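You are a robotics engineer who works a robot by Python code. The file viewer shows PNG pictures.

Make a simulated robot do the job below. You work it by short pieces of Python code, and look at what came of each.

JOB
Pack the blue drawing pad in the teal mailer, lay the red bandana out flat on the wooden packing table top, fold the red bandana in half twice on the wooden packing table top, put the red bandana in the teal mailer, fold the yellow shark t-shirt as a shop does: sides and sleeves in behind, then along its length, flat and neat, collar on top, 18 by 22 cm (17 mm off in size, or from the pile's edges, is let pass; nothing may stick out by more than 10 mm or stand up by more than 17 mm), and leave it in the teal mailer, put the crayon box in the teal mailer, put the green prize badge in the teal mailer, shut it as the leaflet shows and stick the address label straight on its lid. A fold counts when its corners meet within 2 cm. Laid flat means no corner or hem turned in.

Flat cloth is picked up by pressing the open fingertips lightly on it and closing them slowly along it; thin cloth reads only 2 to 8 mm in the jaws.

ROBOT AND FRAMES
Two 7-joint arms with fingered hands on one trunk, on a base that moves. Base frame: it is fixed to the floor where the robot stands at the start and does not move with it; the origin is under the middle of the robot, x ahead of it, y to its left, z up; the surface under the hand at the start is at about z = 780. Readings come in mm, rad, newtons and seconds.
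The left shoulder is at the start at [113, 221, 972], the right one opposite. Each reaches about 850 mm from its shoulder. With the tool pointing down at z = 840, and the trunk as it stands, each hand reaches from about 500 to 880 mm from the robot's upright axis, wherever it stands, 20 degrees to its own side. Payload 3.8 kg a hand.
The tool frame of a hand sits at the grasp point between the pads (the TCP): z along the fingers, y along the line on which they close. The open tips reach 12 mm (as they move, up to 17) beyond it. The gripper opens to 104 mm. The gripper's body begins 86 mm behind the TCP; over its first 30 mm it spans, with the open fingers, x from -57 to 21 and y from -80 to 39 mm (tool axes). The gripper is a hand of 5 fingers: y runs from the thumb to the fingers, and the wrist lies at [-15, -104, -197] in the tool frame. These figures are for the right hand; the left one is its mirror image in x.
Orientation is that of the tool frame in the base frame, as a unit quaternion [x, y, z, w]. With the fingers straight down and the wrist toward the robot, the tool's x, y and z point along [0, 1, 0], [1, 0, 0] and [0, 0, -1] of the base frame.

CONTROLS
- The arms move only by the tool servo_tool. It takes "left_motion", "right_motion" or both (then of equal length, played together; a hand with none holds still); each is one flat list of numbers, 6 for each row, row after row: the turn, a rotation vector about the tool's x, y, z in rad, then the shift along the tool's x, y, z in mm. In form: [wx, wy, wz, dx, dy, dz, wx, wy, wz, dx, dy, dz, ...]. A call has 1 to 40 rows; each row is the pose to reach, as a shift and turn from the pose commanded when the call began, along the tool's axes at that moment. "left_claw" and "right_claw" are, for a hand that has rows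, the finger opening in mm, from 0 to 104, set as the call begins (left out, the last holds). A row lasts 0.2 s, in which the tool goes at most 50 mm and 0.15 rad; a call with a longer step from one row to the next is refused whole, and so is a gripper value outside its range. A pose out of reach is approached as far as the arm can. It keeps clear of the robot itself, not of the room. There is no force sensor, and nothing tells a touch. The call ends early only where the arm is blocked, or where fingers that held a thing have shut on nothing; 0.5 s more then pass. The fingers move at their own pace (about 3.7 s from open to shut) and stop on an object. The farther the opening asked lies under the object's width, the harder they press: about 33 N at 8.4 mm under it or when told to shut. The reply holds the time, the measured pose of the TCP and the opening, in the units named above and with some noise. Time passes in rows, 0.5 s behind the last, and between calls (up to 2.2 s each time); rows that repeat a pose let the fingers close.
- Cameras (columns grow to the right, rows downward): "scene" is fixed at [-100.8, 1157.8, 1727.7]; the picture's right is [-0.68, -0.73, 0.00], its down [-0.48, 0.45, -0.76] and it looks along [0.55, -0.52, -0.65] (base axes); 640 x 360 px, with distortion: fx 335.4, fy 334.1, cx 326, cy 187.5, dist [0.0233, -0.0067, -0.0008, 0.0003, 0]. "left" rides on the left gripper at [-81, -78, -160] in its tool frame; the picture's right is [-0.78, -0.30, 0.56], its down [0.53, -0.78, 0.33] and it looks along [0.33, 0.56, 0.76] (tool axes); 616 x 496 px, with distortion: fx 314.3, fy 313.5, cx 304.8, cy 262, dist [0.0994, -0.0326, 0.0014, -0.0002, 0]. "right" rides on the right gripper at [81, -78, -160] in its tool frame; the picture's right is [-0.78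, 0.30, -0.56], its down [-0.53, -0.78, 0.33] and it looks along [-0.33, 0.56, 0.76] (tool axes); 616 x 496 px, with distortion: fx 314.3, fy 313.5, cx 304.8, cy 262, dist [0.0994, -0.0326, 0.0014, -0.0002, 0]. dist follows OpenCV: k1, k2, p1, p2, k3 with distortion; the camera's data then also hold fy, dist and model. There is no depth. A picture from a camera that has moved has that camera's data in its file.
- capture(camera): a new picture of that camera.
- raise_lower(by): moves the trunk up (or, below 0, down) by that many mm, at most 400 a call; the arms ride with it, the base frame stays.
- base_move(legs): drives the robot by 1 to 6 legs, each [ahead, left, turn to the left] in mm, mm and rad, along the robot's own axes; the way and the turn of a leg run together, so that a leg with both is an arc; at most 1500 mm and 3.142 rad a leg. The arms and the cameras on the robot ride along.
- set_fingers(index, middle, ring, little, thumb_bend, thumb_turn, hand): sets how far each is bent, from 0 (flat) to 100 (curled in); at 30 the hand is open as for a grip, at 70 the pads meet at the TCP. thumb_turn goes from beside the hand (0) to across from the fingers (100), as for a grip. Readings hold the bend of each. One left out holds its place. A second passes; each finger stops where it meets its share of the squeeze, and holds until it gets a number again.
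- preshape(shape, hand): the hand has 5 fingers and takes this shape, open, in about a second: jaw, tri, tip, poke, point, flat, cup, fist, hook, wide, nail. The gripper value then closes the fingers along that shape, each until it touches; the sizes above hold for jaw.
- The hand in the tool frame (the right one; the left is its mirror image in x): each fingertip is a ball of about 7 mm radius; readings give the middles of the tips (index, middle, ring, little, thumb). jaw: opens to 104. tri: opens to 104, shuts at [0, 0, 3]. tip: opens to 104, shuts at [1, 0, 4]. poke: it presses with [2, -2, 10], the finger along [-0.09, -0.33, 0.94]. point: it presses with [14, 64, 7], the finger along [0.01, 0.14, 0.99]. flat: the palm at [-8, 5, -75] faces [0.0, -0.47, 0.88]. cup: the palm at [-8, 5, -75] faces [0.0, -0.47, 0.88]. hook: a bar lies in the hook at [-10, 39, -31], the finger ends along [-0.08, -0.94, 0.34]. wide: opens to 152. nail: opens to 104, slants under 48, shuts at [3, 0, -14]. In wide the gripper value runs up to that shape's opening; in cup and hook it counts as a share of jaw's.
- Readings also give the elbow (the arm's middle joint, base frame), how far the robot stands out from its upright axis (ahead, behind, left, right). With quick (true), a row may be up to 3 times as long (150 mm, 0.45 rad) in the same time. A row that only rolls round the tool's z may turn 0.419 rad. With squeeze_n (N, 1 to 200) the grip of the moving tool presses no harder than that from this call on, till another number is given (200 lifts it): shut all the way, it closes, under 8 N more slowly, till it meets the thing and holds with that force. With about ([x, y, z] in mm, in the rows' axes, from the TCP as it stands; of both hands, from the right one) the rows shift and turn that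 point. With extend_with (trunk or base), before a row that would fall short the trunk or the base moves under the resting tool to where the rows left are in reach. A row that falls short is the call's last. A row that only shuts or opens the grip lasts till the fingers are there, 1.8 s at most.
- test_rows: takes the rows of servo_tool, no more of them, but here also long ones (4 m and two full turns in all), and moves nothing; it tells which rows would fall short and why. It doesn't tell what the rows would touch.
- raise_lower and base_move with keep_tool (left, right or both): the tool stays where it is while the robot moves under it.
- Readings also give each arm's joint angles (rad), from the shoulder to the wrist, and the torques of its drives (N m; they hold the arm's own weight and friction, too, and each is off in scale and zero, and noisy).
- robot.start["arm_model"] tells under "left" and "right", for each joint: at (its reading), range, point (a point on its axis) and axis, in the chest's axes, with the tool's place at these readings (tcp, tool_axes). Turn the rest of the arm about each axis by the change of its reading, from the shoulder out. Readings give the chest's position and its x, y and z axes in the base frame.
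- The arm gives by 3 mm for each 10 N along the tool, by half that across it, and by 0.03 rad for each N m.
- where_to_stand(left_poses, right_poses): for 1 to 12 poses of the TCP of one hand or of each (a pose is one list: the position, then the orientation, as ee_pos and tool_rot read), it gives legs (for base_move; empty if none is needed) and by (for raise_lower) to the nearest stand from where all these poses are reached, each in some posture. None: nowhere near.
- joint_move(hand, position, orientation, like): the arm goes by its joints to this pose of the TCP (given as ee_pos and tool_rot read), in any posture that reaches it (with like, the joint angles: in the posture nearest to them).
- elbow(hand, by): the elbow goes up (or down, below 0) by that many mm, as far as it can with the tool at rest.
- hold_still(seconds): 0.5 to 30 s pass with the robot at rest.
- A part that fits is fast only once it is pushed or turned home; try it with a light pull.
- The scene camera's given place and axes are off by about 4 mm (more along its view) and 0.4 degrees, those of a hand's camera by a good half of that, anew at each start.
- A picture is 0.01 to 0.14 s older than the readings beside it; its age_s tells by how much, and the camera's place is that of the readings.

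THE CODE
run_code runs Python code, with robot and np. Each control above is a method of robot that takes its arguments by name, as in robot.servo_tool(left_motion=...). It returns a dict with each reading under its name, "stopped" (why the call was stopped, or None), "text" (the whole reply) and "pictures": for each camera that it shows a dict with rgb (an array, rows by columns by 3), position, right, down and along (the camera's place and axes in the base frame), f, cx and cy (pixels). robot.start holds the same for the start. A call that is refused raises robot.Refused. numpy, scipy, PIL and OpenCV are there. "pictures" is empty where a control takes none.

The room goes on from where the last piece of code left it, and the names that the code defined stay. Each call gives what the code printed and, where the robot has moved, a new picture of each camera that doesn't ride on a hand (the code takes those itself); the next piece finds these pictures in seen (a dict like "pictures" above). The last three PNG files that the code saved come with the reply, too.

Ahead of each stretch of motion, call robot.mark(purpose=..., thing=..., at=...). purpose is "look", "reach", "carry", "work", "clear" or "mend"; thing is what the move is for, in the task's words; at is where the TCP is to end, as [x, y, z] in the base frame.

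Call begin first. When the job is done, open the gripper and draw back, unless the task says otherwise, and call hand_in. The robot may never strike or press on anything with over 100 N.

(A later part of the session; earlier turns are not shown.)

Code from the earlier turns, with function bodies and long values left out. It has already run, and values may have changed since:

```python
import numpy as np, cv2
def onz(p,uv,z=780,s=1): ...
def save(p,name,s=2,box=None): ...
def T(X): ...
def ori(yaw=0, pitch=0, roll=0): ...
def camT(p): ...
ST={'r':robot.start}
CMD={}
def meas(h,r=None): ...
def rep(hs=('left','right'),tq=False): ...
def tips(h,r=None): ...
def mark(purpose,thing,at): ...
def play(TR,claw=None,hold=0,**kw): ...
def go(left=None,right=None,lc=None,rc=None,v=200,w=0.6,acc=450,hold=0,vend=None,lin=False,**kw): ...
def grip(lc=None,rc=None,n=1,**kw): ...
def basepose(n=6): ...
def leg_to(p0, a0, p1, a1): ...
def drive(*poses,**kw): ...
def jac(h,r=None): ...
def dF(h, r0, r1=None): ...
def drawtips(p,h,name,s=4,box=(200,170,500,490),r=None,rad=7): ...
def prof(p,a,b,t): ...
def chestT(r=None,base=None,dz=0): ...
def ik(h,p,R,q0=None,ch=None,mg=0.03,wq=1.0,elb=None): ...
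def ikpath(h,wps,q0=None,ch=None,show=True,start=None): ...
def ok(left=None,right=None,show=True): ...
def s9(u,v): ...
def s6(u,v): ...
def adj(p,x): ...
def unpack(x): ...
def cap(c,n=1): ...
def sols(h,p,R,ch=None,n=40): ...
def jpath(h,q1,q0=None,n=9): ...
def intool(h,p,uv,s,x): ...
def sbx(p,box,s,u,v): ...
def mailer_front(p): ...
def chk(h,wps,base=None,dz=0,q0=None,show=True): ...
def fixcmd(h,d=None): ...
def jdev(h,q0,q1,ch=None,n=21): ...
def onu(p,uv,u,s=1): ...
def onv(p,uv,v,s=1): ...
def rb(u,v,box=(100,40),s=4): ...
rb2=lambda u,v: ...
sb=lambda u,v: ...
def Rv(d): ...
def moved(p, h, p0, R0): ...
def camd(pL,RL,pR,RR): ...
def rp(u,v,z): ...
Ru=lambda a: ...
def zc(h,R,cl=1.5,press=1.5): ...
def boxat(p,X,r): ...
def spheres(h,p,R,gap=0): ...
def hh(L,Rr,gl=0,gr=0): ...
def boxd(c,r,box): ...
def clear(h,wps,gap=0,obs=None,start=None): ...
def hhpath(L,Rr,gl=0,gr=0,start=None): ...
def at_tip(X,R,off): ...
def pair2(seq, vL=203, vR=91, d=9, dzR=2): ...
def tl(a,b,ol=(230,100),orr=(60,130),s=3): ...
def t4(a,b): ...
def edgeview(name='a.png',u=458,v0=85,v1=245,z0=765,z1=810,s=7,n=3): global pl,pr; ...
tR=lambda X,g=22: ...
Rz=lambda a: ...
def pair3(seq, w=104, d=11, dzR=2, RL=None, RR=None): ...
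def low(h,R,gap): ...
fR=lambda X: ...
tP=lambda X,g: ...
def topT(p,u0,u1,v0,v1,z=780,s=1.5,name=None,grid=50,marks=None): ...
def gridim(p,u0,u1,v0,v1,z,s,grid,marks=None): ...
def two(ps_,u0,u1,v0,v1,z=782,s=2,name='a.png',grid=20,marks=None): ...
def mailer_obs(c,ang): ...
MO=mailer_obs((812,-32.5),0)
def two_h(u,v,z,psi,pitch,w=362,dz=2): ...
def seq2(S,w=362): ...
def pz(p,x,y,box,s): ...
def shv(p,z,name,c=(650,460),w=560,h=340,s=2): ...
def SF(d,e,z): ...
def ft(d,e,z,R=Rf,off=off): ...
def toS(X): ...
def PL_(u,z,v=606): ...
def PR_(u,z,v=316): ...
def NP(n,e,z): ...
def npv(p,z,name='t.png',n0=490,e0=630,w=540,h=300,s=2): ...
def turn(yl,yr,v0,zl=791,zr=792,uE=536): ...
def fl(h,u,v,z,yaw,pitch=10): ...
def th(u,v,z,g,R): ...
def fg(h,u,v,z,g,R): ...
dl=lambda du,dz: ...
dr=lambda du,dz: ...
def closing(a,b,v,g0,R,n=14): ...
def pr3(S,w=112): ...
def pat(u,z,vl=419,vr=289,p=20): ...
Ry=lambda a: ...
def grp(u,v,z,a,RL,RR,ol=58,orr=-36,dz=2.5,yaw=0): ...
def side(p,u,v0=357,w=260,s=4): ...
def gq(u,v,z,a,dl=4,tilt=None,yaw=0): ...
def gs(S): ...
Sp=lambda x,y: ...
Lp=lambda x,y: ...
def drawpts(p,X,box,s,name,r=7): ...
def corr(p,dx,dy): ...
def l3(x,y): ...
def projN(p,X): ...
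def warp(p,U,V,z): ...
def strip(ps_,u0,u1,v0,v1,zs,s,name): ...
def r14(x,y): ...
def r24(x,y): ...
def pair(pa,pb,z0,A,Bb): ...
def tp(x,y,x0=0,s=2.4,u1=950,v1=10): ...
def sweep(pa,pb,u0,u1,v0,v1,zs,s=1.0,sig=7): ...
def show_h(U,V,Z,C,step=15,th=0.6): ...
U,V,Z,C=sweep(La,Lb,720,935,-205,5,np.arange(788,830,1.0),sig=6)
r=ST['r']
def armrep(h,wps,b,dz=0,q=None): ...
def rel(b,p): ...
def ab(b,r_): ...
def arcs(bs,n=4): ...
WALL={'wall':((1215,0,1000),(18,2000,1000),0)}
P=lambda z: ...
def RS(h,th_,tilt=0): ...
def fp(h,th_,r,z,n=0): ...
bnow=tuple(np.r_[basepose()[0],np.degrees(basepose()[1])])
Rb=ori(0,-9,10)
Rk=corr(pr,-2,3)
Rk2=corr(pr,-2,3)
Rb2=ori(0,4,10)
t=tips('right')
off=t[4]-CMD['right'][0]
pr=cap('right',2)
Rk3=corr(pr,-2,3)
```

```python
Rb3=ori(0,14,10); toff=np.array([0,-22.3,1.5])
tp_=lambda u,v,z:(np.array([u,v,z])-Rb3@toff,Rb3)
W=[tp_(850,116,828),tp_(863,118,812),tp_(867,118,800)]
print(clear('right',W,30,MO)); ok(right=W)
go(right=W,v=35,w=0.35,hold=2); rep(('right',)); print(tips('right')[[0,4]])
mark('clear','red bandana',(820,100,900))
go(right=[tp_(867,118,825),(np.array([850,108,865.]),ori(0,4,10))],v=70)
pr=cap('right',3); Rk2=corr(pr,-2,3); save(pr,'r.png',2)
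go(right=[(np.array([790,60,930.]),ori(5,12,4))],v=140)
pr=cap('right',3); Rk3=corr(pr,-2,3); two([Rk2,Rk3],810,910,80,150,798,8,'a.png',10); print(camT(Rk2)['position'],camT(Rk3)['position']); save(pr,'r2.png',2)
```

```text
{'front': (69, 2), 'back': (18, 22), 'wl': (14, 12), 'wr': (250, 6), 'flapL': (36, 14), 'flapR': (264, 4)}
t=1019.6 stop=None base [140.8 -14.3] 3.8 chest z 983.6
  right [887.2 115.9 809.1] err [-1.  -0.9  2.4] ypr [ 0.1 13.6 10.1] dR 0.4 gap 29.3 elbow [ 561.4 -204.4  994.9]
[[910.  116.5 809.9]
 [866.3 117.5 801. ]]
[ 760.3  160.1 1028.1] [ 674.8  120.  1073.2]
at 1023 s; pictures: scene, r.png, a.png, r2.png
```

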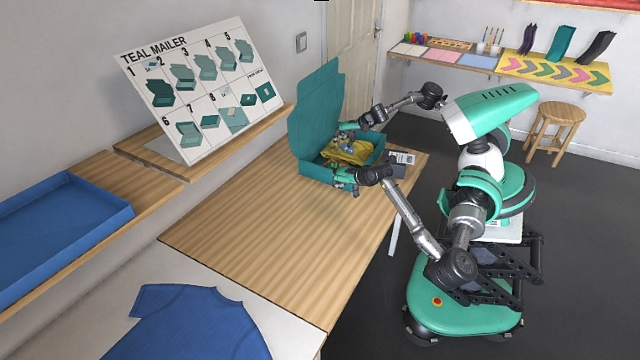

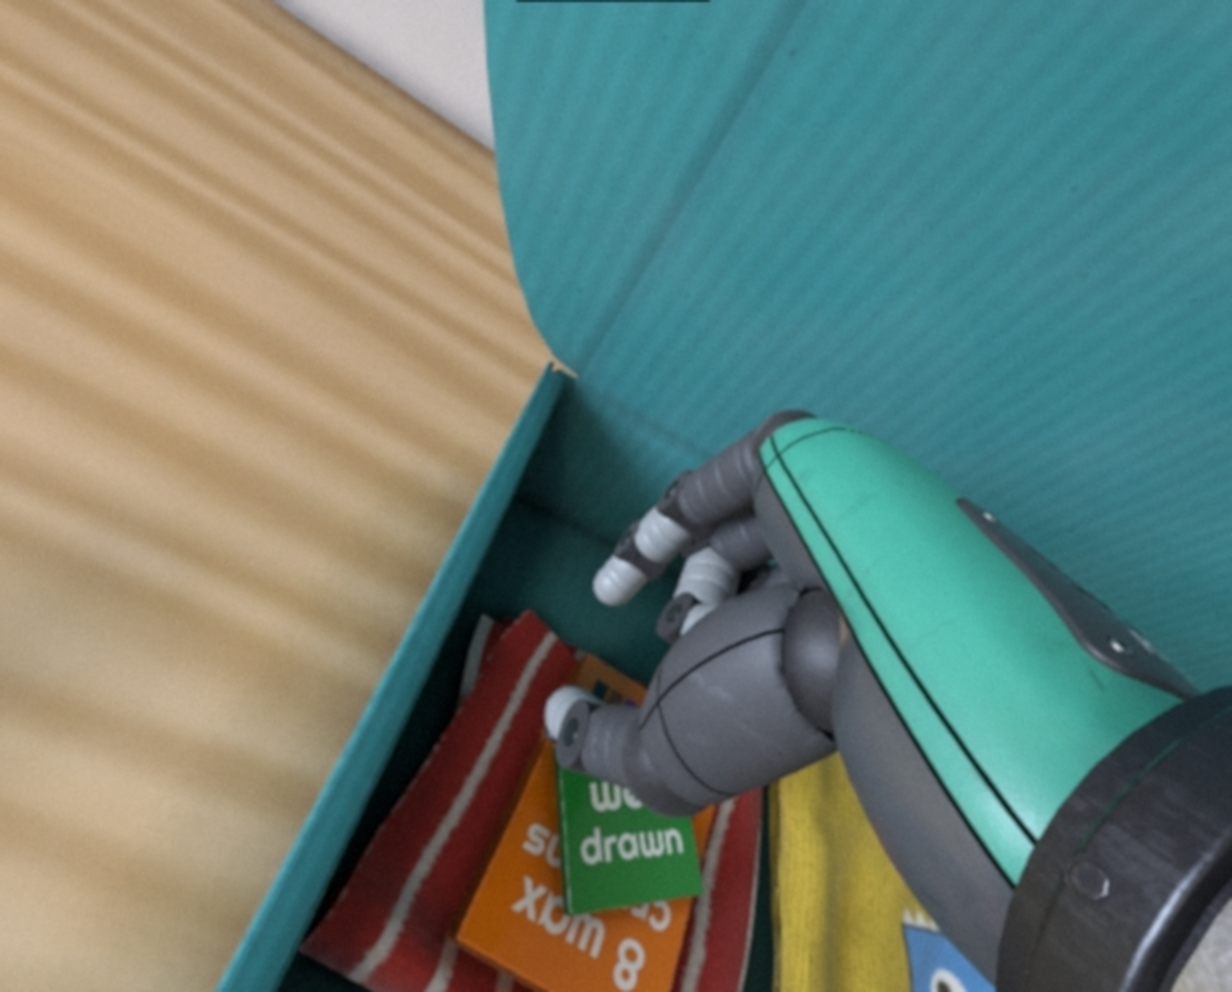

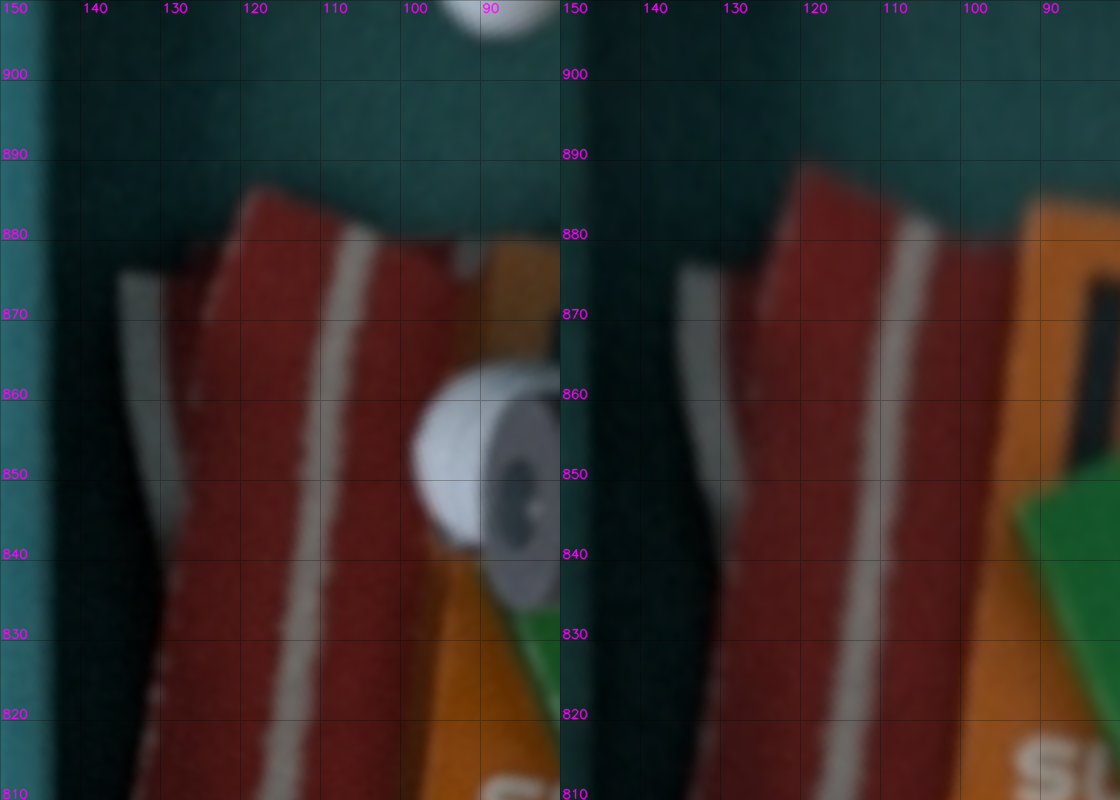

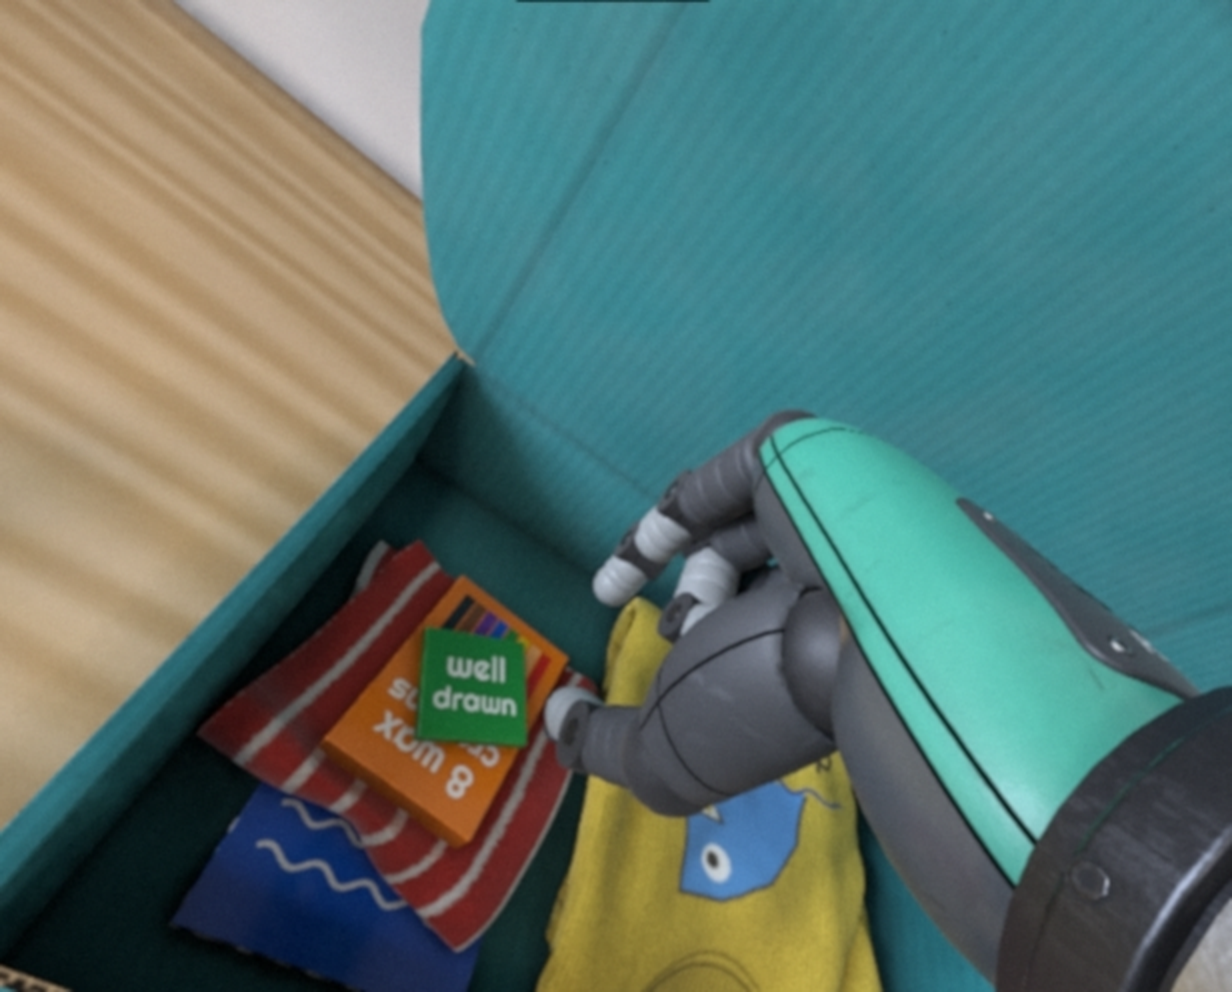

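```python
mark('mend','red bandana',(857,120,803))
W=[(np.array([840,108,880.]),ori(0,-3,9)),(np.array([855,119.5,835.]),Rb),(np.array([856,120,801.5]),Rb)]
print(clear('right',W,30,MO))
go(right=W,v=100,hold=2); rep(('right',)); print(tips('right')[[0,4]])
mark('clear','red bandana',(790,20,950))
go(right=[(np.array([856,120,825.]),Rb),(np.array([850,108,865.]),ori(0,4,10))],v=70)
pr=cap('right',3); Rk2=corr(pr,-2,3)
go(right=[(np.array([790,45,940.]),ori(5,14,4))],v=140)
pr=cap('right',3); Rk3=corr(pr,-2,3); two([Rk2,Rk3],810,910,80,150,798,8,'a.png',10); print(camT(Rk2)['position'],camT(Rk3)['position']); save(pr,'r2.png',2)
```

```text
{'front': (95, 10), 'back': (26, 26), 'wl': (9, 12), 'wr': (238, 24), 'flapL': (42, 14), 'flapR': (254, 26)}
t=1025.5 stop=None base [140.8 -14.3] 3.8 chest z 985.2
  right [855.5 119.9 803.2] err [-0.5 -0.1  1.7] ypr [ 0.  -9.1 10.1] dR 0.1 gap 31.1 elbow [ 555.  -168.7  991.9]
[[876.8 121.9 795.3]
 [832.7 119.3 803.3]]
[ 761.6  159.7 1029.5] [ 670.4  104.6 1079.3]
at 1029 s; pictures: scene, a.png, r2.png
```

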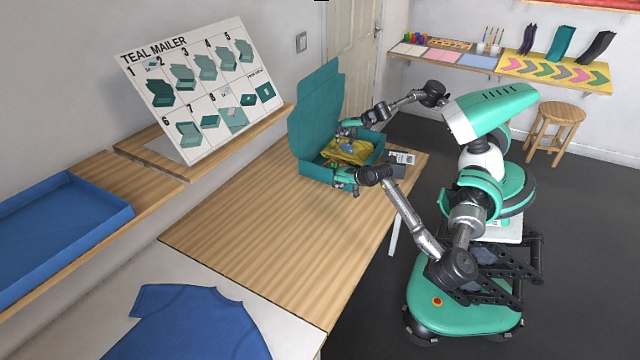

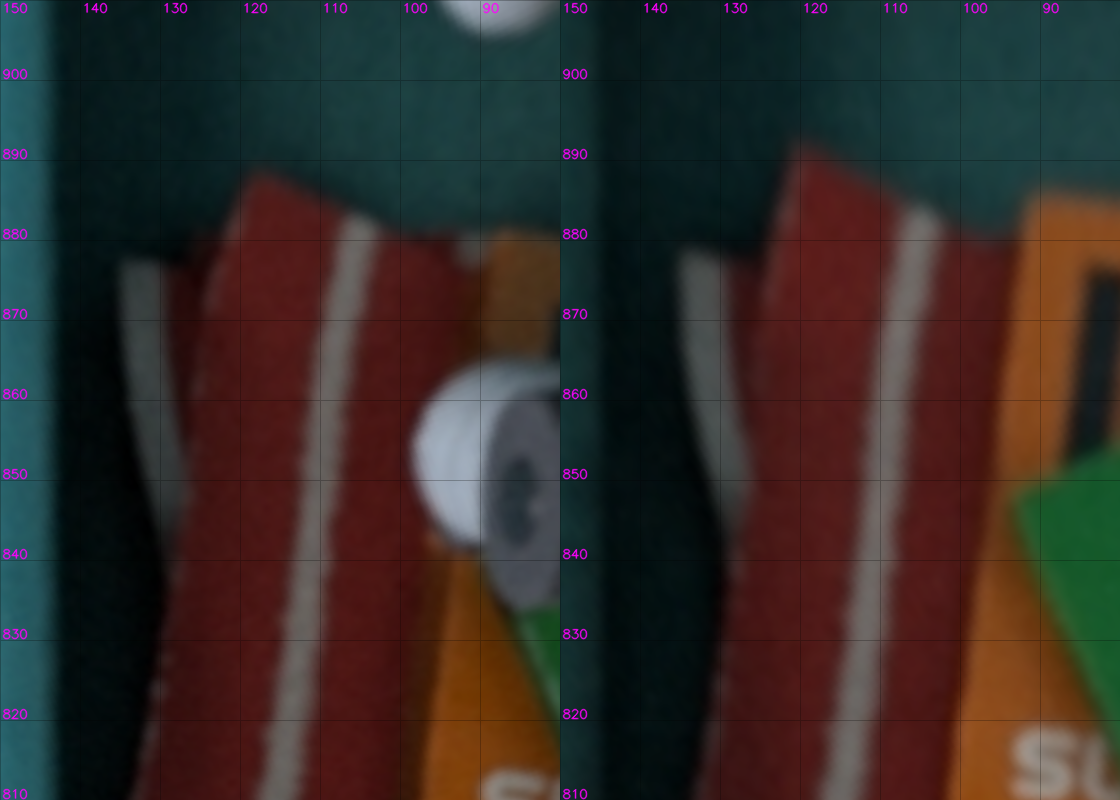

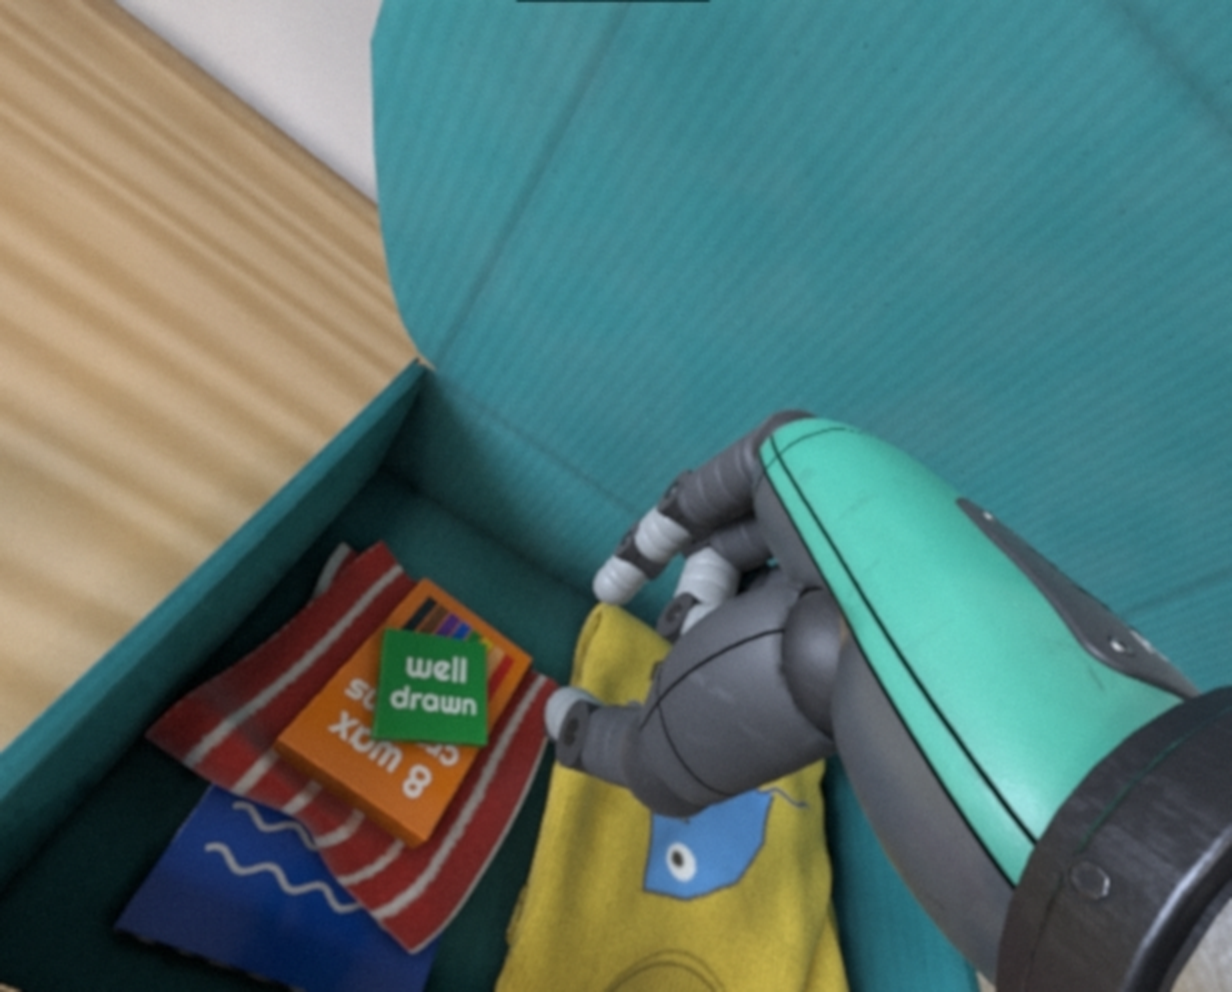

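```python
ps=cap('scene',4); pl=cap('left',3); Lk=corr(pl,-2.5,3.7)
save(ps,'s.png',7,(270,45,400,200)); save(pl,'l.png',2)
def RF(p,tilt=0):
    R=ori(0,p); a=np.radians(tilt); y=R[:,1]; z=R[:,2]*np.cos(a)+np.array([0,1.,0])*np.sin(a)
    return np.c_[np.cross(y,z),y,z]
def ff(tf,r,v,n=0,c=(948,1123)):
    t=np.radians(tf); return np.array([c[0]-r*np.sin(t)+n*np.cos(t),v,c[1]+r*np.cos(t)+n*np.sin(t)])
for v in (-60,-130):
  for tilt in (0,20,40):
    q=None;o=[]
    for tf,p in [(0,28),(45,52),(90,80),(125,85)]:
        q,e,E=ik('right',ff(tf,52,v),RF(p,tilt),q,chestT(base=bnow),mg=0.04); o.append((round(e),np.round(q[3:],1).tolist(),int(E[2])))
    print(v,tilt,o)
```

```text
-60 0 [(0, [0.5, 1.2, -1.1, 0.6], 1129), (0, [1.4, 0.6, -1.1, 1.2], 1090), (0, [1.7, -0.3, -1.2, 1.7], 1034), (0, [1.7, -0.5, -1.2, 1.9], 1015)]
-60 20 [(0, [0.7, 1.3, -1.0, 0.6], 1108), (0, [1.5, 0.6, -0.8, 1.2], 1039), (0, [1.7, -0.4, -0.6, 1.6], 931), (0, [1.7, -0.8, -0.6, 1.8], 900)]
-60 40 [(0, [0.8, 1.5, -0.9, 0.6], 1071), (0, [1.4, 1.0, -0.5, 0.9], 992), (0, [1.6, 0.5, -0.1, 0.6], 865), (0, [1.5, 0.4, 0.0, 0.6], 847)]
-130 0 [(0, [0.7, 1.2, -1.1, 0.6], 1125), (0, [1.5, 0.6, -1.0, 1.1], 1074), (0, [1.8, -0.3, -1.1, 1.7], 1009), (0, [1.8, -0.5, -1.1, 1.8], 991)]
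-130 20 [(0, [0.8, 1.4, -1.0, 0.5], 1099), (0, [1.5, 0.8, -0.7, 1.0], 1027), (0, [1.8, -0.3, -0.5, 1.4], 895), (0, [1.7, -0.6, -0.3, 1.5], 842)]
-130 40 [(0, [0.8, 1.6, -0.9, 0.4], 1063), (0, [1.4, 1.2, -0.5, 0.6], 993), (0, [1.6, 1.0, 0.0, 0.4], 896), (0, [1.5, 0.9, 0.2, 0.4], 890)]
at 1029 s; pictures: s.png, l.png
```

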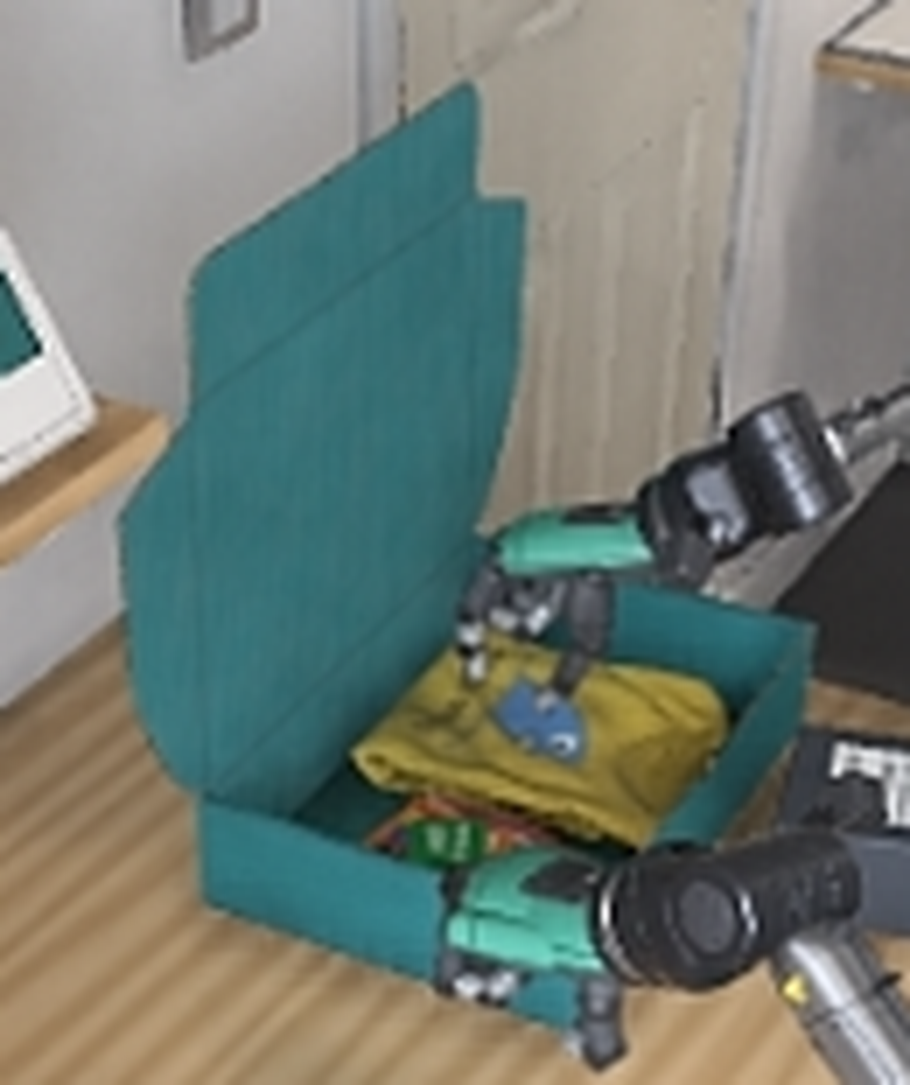

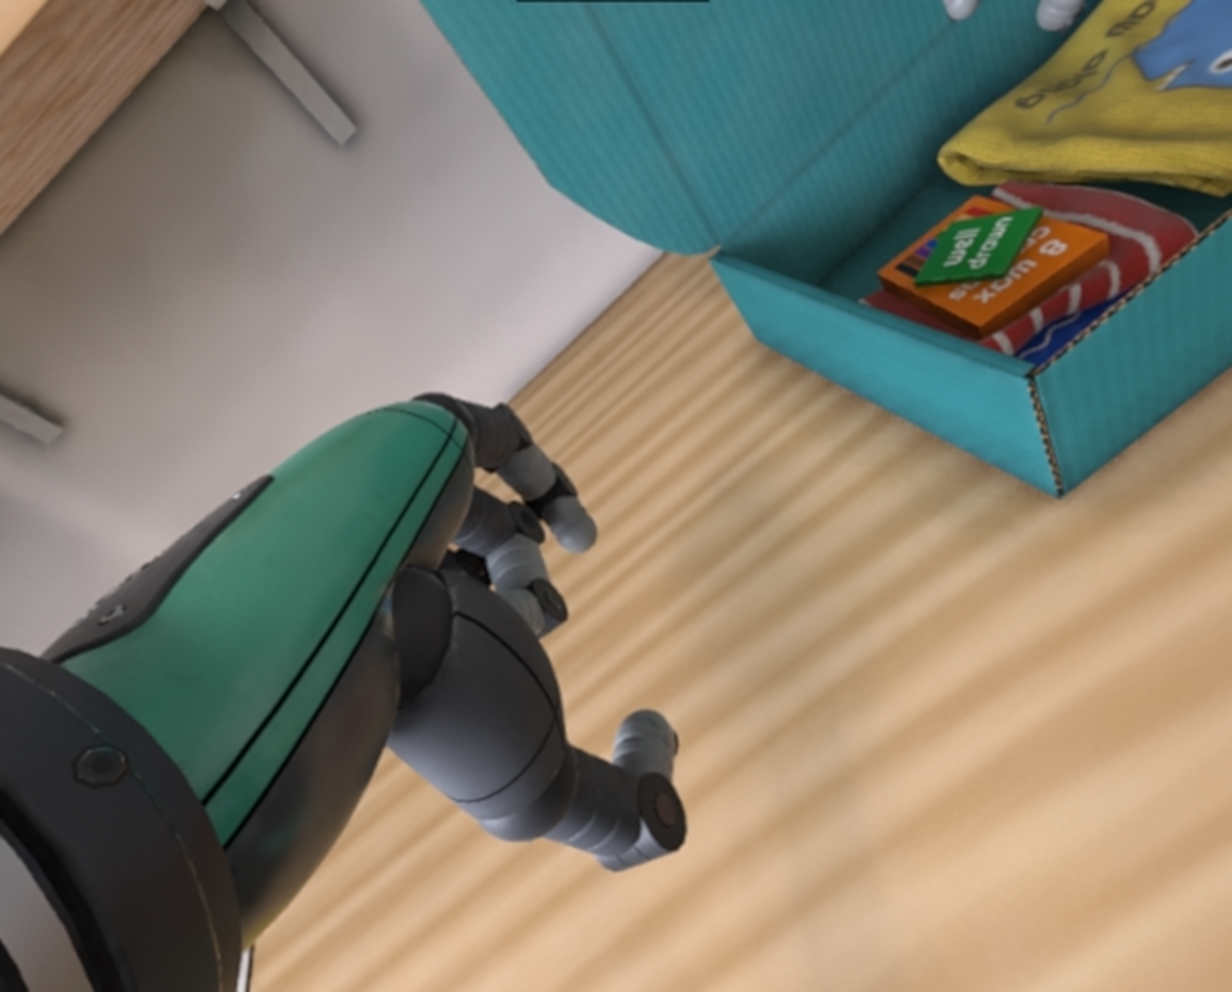

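```python
s7=lambda x,y:(270+x/7-0.5+0.07,45+y/7-0.5+0.07)
for nm,uv in [('ffTR',(468,82)),('crR',(478,196)),('tipR',(524,200)),('crL',(190,410)),('tipL',(120,518)),('ffTL',(212,252)),('hL',(207,795)),('hR',(478,530))]: print(nm,onu(ps,s7(*uv),946,1))
print('L hinge',onu(Lk,(720,246),946,2),'knee',onu(Lk,(551,183),946,2),'crease',onu(Lk,(590,0),946,2),'edge',onu(Lk,(420,0),946,2))
print('L box: BLbot',T(onz(Lk,(757,340),778.7,2)),'FLbot',T(onz(Lk,(1062,496),778.7,2)),'FLtop',T(onz(Lk,(1030,376),865.7,2)),'BLtop',T(onz(Lk,(712,262),865.7,2)))
print('R: hingeL',onu(Rk3,(433,370),946,2),'crease',onu(Rk3,(630,0),946,2),'knee',onu(Rk3,(372,42),946,2),'top crease',onu(Rk3,(1115,0),946,2),onu(Rk3,(1232,115),946,2))
```

```text
ffTR [ 946.  -189.7 1198.3]
crR [ 946.  -207.2 1119.6]
tipR [ 946.  -275.6 1092.7]
crL [ 946.   136.9 1119.2]
tipL [ 946.   210.1 1087.3]
ffTL [ 946.   106.6 1199.1]
hL [946.  144.5 859.5]
hR [ 946.  -220.4  867.2]
L hinge [946.  149.9 868.2] knee [946.  221.6 977.8] crease [ 946.   148.8 1028.2] edge [ 946.   223.5 1081.4]
L box: BLbot [955.8 157.  778.7] FLbot [685.6 152.2 778.7] FLtop [684.3 154.  865.7] BLtop [941.4 161.5 865.7]
R: hingeL [946.  146.4 869.6] crease [ 946.   145.  1042.6] knee [946.  217.1 977.4] top crease [ 946.    26.1 1122.8] [ 946.   -26.1 1125.4]
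at 1029 s; pictures: none, as the robot has not moved
```

```python
CR={'right':np.array([947.,-209]),'left':np.array([947.,149])}
SHELF={'shelf':((1045,480,1168),(155,242,23),0),'leaf':((1045,480,1350),(130,242,160),0)}
MO['back']=(np.array([947.,-30,992]),(2,178,211),0); MO['flapR']=((947,-246,980),(2,37,113),0); MO['flapL']=((947,186,980),(2,37,113),0)
FW=[(np.array([825,-30,1080.]),RF(32,4)),(np.array([880,-85,1205.]),RF(40,8)),(np.array([932,-100,1224.]),RF(36,8)),(np.array([946,-100,1176.]),RF(28,8))]
print(clear('right',FW,45,{'back':MO['back'],**WALL})); armrep('right',FW,bnow); ok(right=FW)
for tilt,z in [(30,1010),(20,1010),(15,1020)]:
    R=RS('left',25,tilt); p=fp('left',0,52,z); pre=p+np.array([-22,48,0])
    W=[(pre,R),(p,R)]+[(fp('left',tf,52,z),RS('left',thh,tilt)) for tf,thh in [(45,50),(90,80),(115,85)]]
    print(tilt,z,clear('left',W,45,SHELF,start={'left':W[0]}))
    q=None;o=[]
    for p_,R_ in W:
        q,e,E=ik('left',p_,R_,q,chestT(base=bnow),mg=0.04); o.append((round(e),np.round(q[3:],1).tolist(),int(E[2])))
    print('   ',o)
```

```text
{'back': (14, 24), 'wall': (215, 20), 'switch': (228, 25)}
(np.float64(140.72611438452066), np.float64(-14.26046037948314), np.float64(3.8432130969189537)) [(0, [502, -349, 1107], 380, np.float64(1.68)), (0, [492, -347, 1124], 315, np.float64(1.33)), (0, [509, -292, 1131], 259, np.float64(0.87)), (0, [519, -274, 1120], 236, np.float64(0.75))] [ 2.5  0.3 -1.4  0.8  1.2 -1.1  0.6]
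30 1010 {'shelf': (31, 0), 'leaf': (61, 0)}
    [(0, [1.2, 1.8, -0.7, 1.0], 1013), (0, [1.1, 1.8, -0.6, 1.1], 1019), (0, [1.6, 0.9, -1.0, 2.2], 1019), (0, [1.5, 0.7, -1.6, 2.7], 1045), (0, [1.4, 0.6, -1.7, 2.7], 1049)]
20 1010 {'shelf': (42, 0), 'leaf': (79, 0)}
    [(0, [1.2, 2.0, -0.5, 1.0], 996), (0, [1.2, 1.9, -0.5, 1.1], 1004), (0, [1.6, 0.6, -0.9, 2.3], 981), (0, [1.6, 0.4, -1.6, 2.7], 999), (0, [1.5, 0.3, -1.7, 2.8], 1003)]
15 1020 {'shelf': (46, 0), 'leaf': (83, 0)}
    [(0, [1.2, 2.0, -0.5, 0.9], 990), (0, [1.2, 2.0, -0.4, 1.0], 1000), (0, [1.7, 0.5, -0.9, 2.4], 963), (0, [1.6, 0.2, -1.6, 2.7], 977), (0, [1.5, 0.2, -1.7, 2.8], 982)]
at 1029 s; pictures: scene
```

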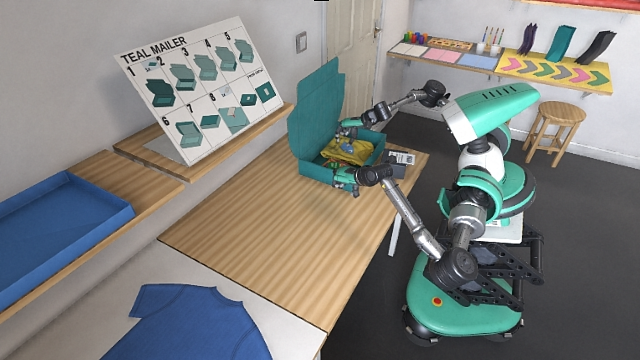

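```python
mark('reach','teal mailer',FW[-1][0])
ST['r']=robot.preshape(shape='jaw',hand='right')
go(right=FW[:3],rc=45,v=200); rep(('right',))
go(right=FW[3:],v=80); rep(('right',))
pr=cap('right',2); save(pr,'r.png',2); ps=cap('scene',2); save(ps,'s.png',6,(270,30,420,200))
```

```text
t=1032.7 stop=None base [140.7 -14.3] 3.7 chest z 984.5
  right [ 931.5 -101.6 1224.7] err [-0.5 -1.6  0.7] ypr [ 4.9 36.3  6.8] dR 0.3 gap 44.7 elbow [ 507.7 -293.2 1131.1]
t=1033.9 stop=None base [140.8 -14.3] 3.8 chest z 984.5
  right [ 946.1 -101.  1176. ] err [ 0.1 -1.  -0. ] ypr [ 3.9 28.1  7.3] dR 0.3 gap 44.7 elbow [ 518.9 -274.8 1119.1]
at 1034 s; pictures: scene, r.png, s.png
```

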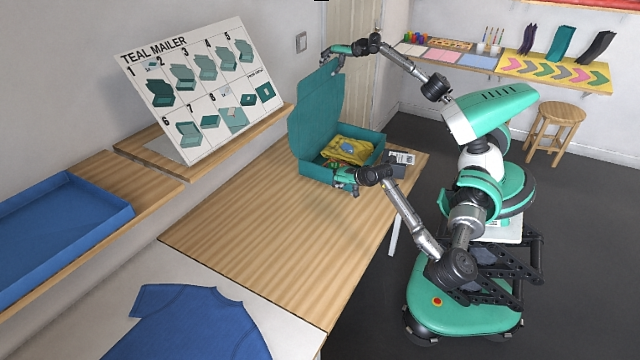

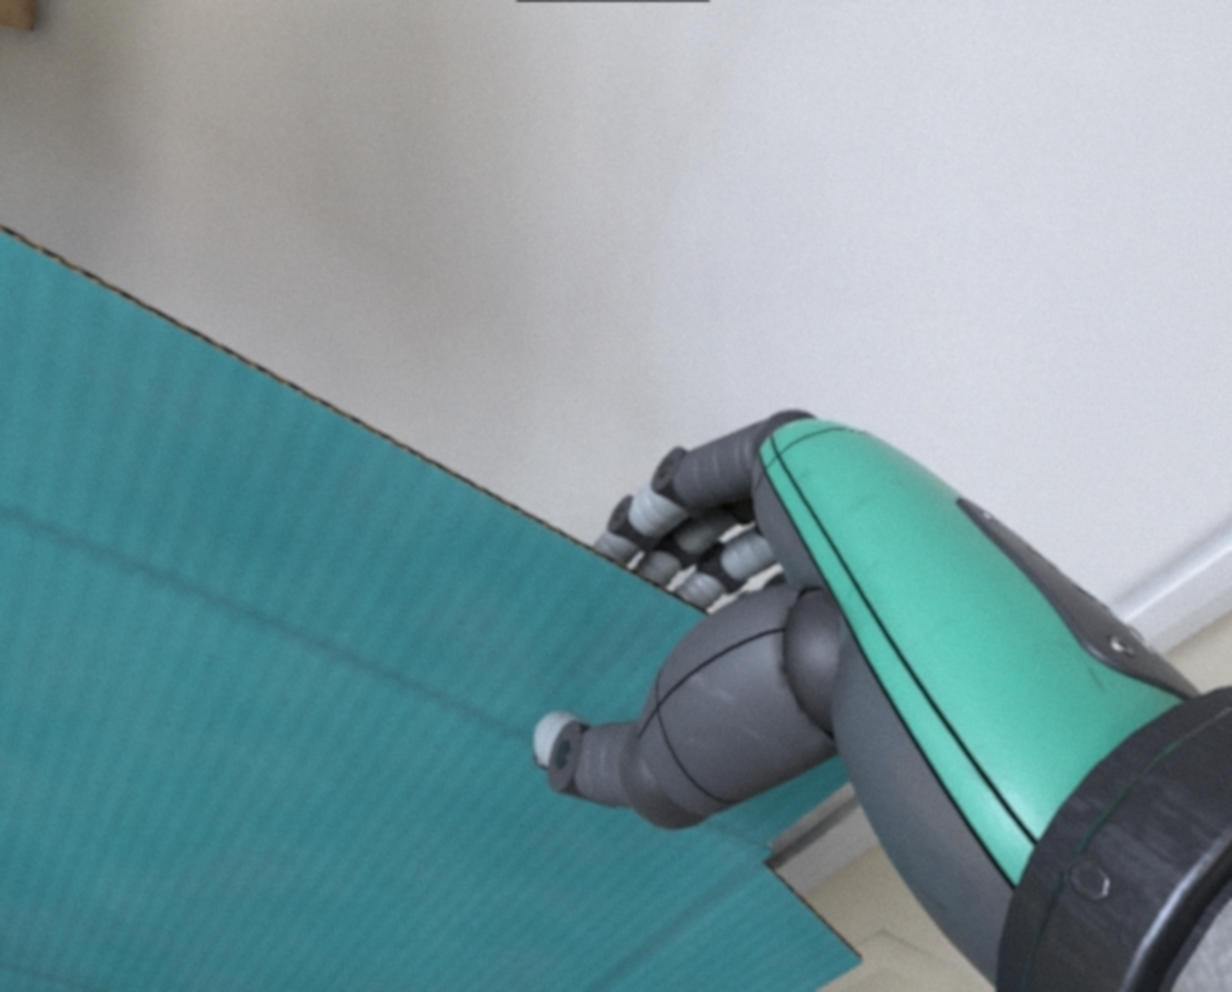

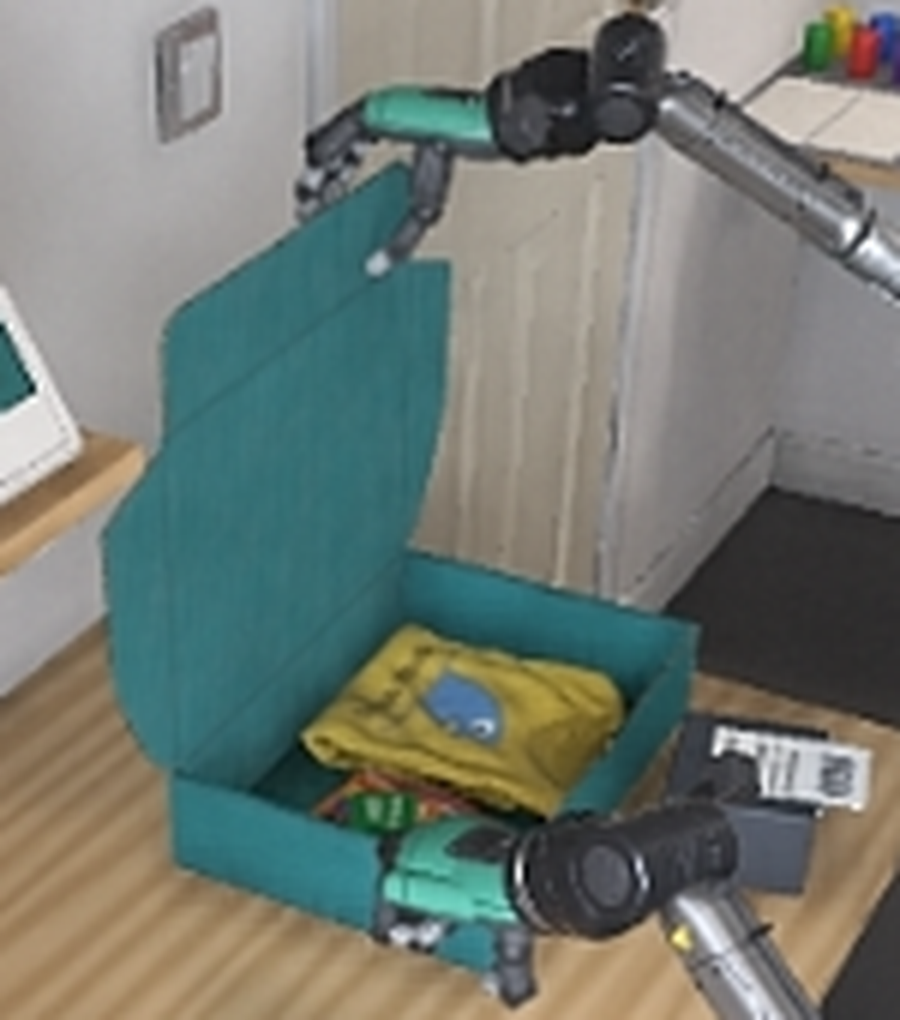

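```python
Rk=corr(pr,-2,3)
print(onu(Rk,(0,228),946,2),onu(Rk,(590,547),946,2),'crease',onu(Rk,(0,512),946,2),onu(Rk,(768,850),946,2),'tip',onu(Rk,(862,960),946,2))
mark('work','teal mailer',ff(110,52,-100))
go(right=[(ff(8,52,-100),RF(30,8))],rc=0,v=6,hold=3,squeeze_n=15); rep(('right',))
go(right=[(ff(t,52,-100),RF(p,8)) for t,p in [(20,37),(32,45),(45,54)]],v=40,w=0.45); rep(('right',))
ps=cap('scene',2); save(ps,'s.png',6,(270,30,420,200)); pr=cap('right',1); save(pr,'r.png',2)
```

```text
[ 946.    62.9 1202. ] [ 946.   -81.1 1203.1] crease [ 946.    55.  1125.8] [ 946.  -201.1 1129.3] tip [ 946.  -272.  1098.3]
t=1036.5 stop=None base [140.8 -14.3] 3.8 chest z 984.9
  right [ 940.3 -100.7 1174.3] err [-0.5 -0.7 -0.2] ypr [ 4.4 29.9  7.1] dR 0.6 gap 1.4 elbow [ 516.4 -292.8 1118. ]
t=1038.2 stop=None base [140.7 -14.3] 3.8 chest z 984.1
  right [ 906.3 -101.9 1168.5] err [-4.9 -1.9  8.7] ypr [ 6.8 54.3  4.6] dR 0.4 gap 1.5 elbow [ 493.5 -384.2 1084.9]
at 1038 s; pictures: scene, s.png, r.png
```

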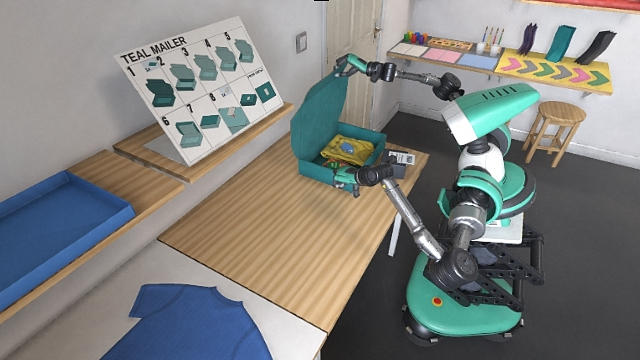

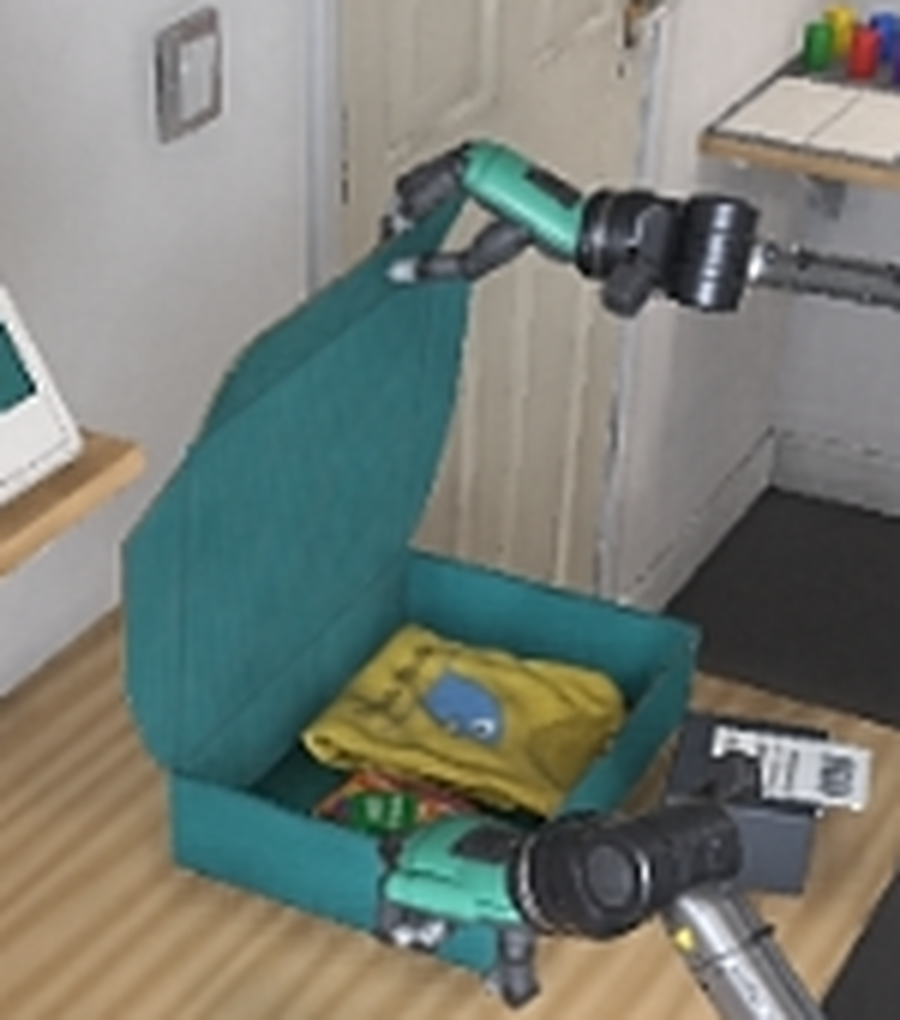

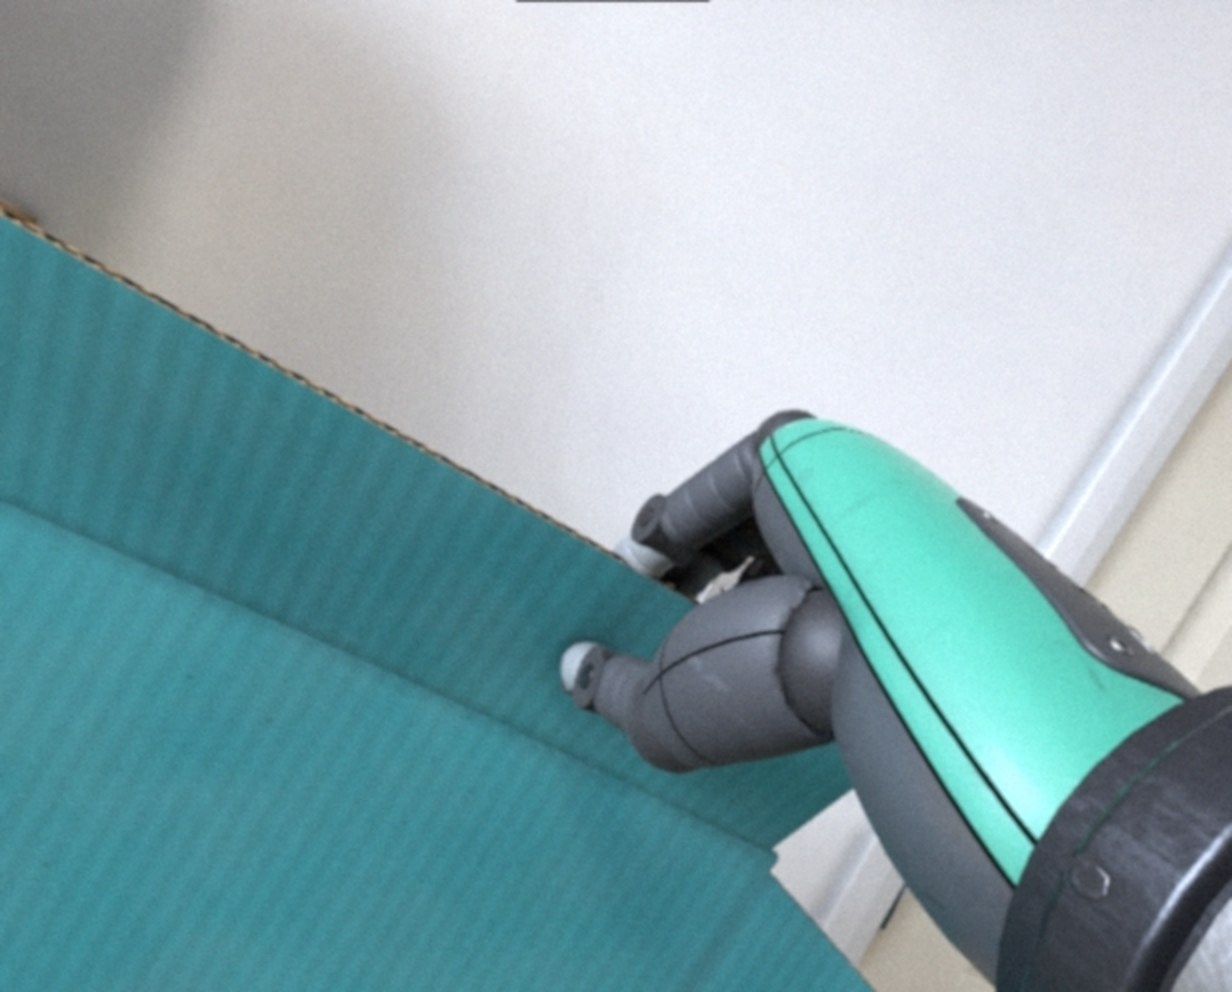

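```python
r=robot.capture(camera='right'); print(meas('right',r)[0], r['right_joint torques'], r['right_joint angles']); print(ST['r']['right_joint torques'])
print(tips('right',r))
Rk=corr(r['pictures']['right'],-2,3)
def oncyl(p,uv,c,rad,s=2):
    best=None
    for u in np.arange(800,1000,0.5):
        X=onu(p,uv,u,s); e=abs(np.hypot(X[0]-c[0],X[2]-c[1])-rad)
        if best is None or e<best[0]: best=(e,X)
    return np.round(best[1],1)
for uv in [(0,497),(775,856)]: print('crease',oncyl(Rk,uv,(947,870),257), onv(Rk,uv,-203,2))
C=oncyl(Rk,(400,680),(947,870),257); print(C)
for u in (885,890,895,900,905): 
    X=onu(Rk,(300,380),u,2); print(X,np.hypot(X[0]-C[0],X[2]-C[2]))
```

```text
Traceback (most recent call last):
  File "code390", line 1, in <module>
    r=robot.capture(camera='right'); print(meas('right',r)[0], r['right_joint torques'], r['right_joint angles']); print(ST['r']['right_joint torques'])
                                           ~~~~^^^^^^^^^^^
KeyError: 'right_ee_pos'
at 1038 s; pictures: none, as the robot has not moved
```

```python
pr2=cap('right',2); Rk=corr(pr2,-2,3)
p,R=CMD['right']; print(camT(pr2)['position']-R@np.array([81,-78,-160.]), camT(pr)['position']-R@np.array([81,-78,-160.]), p)
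print(ST['r']['right_joint torques'],ST['r']['right_joint angles']); print(tips('right'))
def oncyl(p,uv,c,rad,s=2):
    best=None
    for u in np.arange(800,1000,0.5):
        X=onu(p,uv,u,s); e=abs(np.hypot(X[0]-c[0],X[2]-c[1])-rad)
        if best is None or e<best[0]: best=(e,X)
    return np.round(best[1],1)
print('crease end',onv(Rk,(775,856),-201,2))
C=onv(Rk,(775,856),-201,2)
for u in (875,880,885,890,895,900,905): 
    X=onu(Rk,(300,380),u,2); print(X,np.hypot(X[0]-C[0],X[2]-C[2]))
s6=lambda x,y:(270+x/6-0.42,30+y/6-0.42)
print('scene crL',onv(ps,s6(186,455),137,1),'tipL',onv(ps,s6(124,545),210,1),'ffTL',onv(ps,s6(262,335),107,1))
```

```text
[ 908.8 -102.7 1165.9] [ 908.8 -102.7 1165.9] [ 911.2 -100.  1159.8]
[7.84, -2.87, 3.6, 0.27, 0.28, 0.09, 0.19] [2.447, 0.7, -1.581, 1.546, 0.623, -0.885, 1.262]
[[ 912.2  -94.9 1171.1]
 [ 912.8 -112.4 1169.7]
 [ 913.2 -129.5 1169.1]
 [ 907.6 -145.6 1180.6]
 [ 902.5 -100.7 1159.7]]
crease end [ 921.1 -201.  1128.2]
[ 875.    -4.9 1194.8] 80.94136609471128
[ 880.    -3.6 1194.5] 77.98232916600331
[ 885.    -2.2 1194.3] 75.2403984674306
[ 890.    -0.9 1194. ] 72.74012952577534
[ 895.     0.4 1193.7] 70.50723585435317
[ 900.     1.8 1193.5] 68.56784344517644
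[ 905.     3.1 1193.2] 66.94746435922004
scene crL [ 928.4  137.  1114. ] tipL [ 930.2  210.  1083.7] ffTL [ 886.7  107.  1192.9]
at 1038 s; pictures: none, as the robot has not moved
```

```python
cF=(938,1128)
W=[(ff(t,46,-101,0,cF),RF(p,8)) for t,p in [(52,58),(65,66),(80,75),(95,83),(110,90)]]
ok(right=W)
go(right=W,v=45,w=0.4); rep(('right',)); print(ST['r']['right_joint torques']); print(tips('right'))
ps=cap('scene',2); save(ps,'s.png',6,(270,30,420,200)); pr=cap('right',1); save(pr,'r.png',2)
```

```text
t=1040.5 stop=None base [140.8 -14.3] 3.7 chest z 984.5
  right [ 890.4 -101.8 1120.7] err [-4.4 -0.8  8.4] ypr [ 8.2 90.3 -0.4] dR 0.6 gap 0.7 elbow [ 503.5 -409.6  995. ]
[8.27, -1.75, 4.25, 0.69, 0.83, 0.81, 0.28]
[[ 892.4  -95.1 1125.4]
 [ 895.  -112.3 1127. ]
 [ 895.6 -129.6 1125.2]
 [ 883.6 -145.4 1128.4]
 [ 893.1 -100.8 1112.8]]
at 1040 s; pictures: scene, s.png, r.png
```

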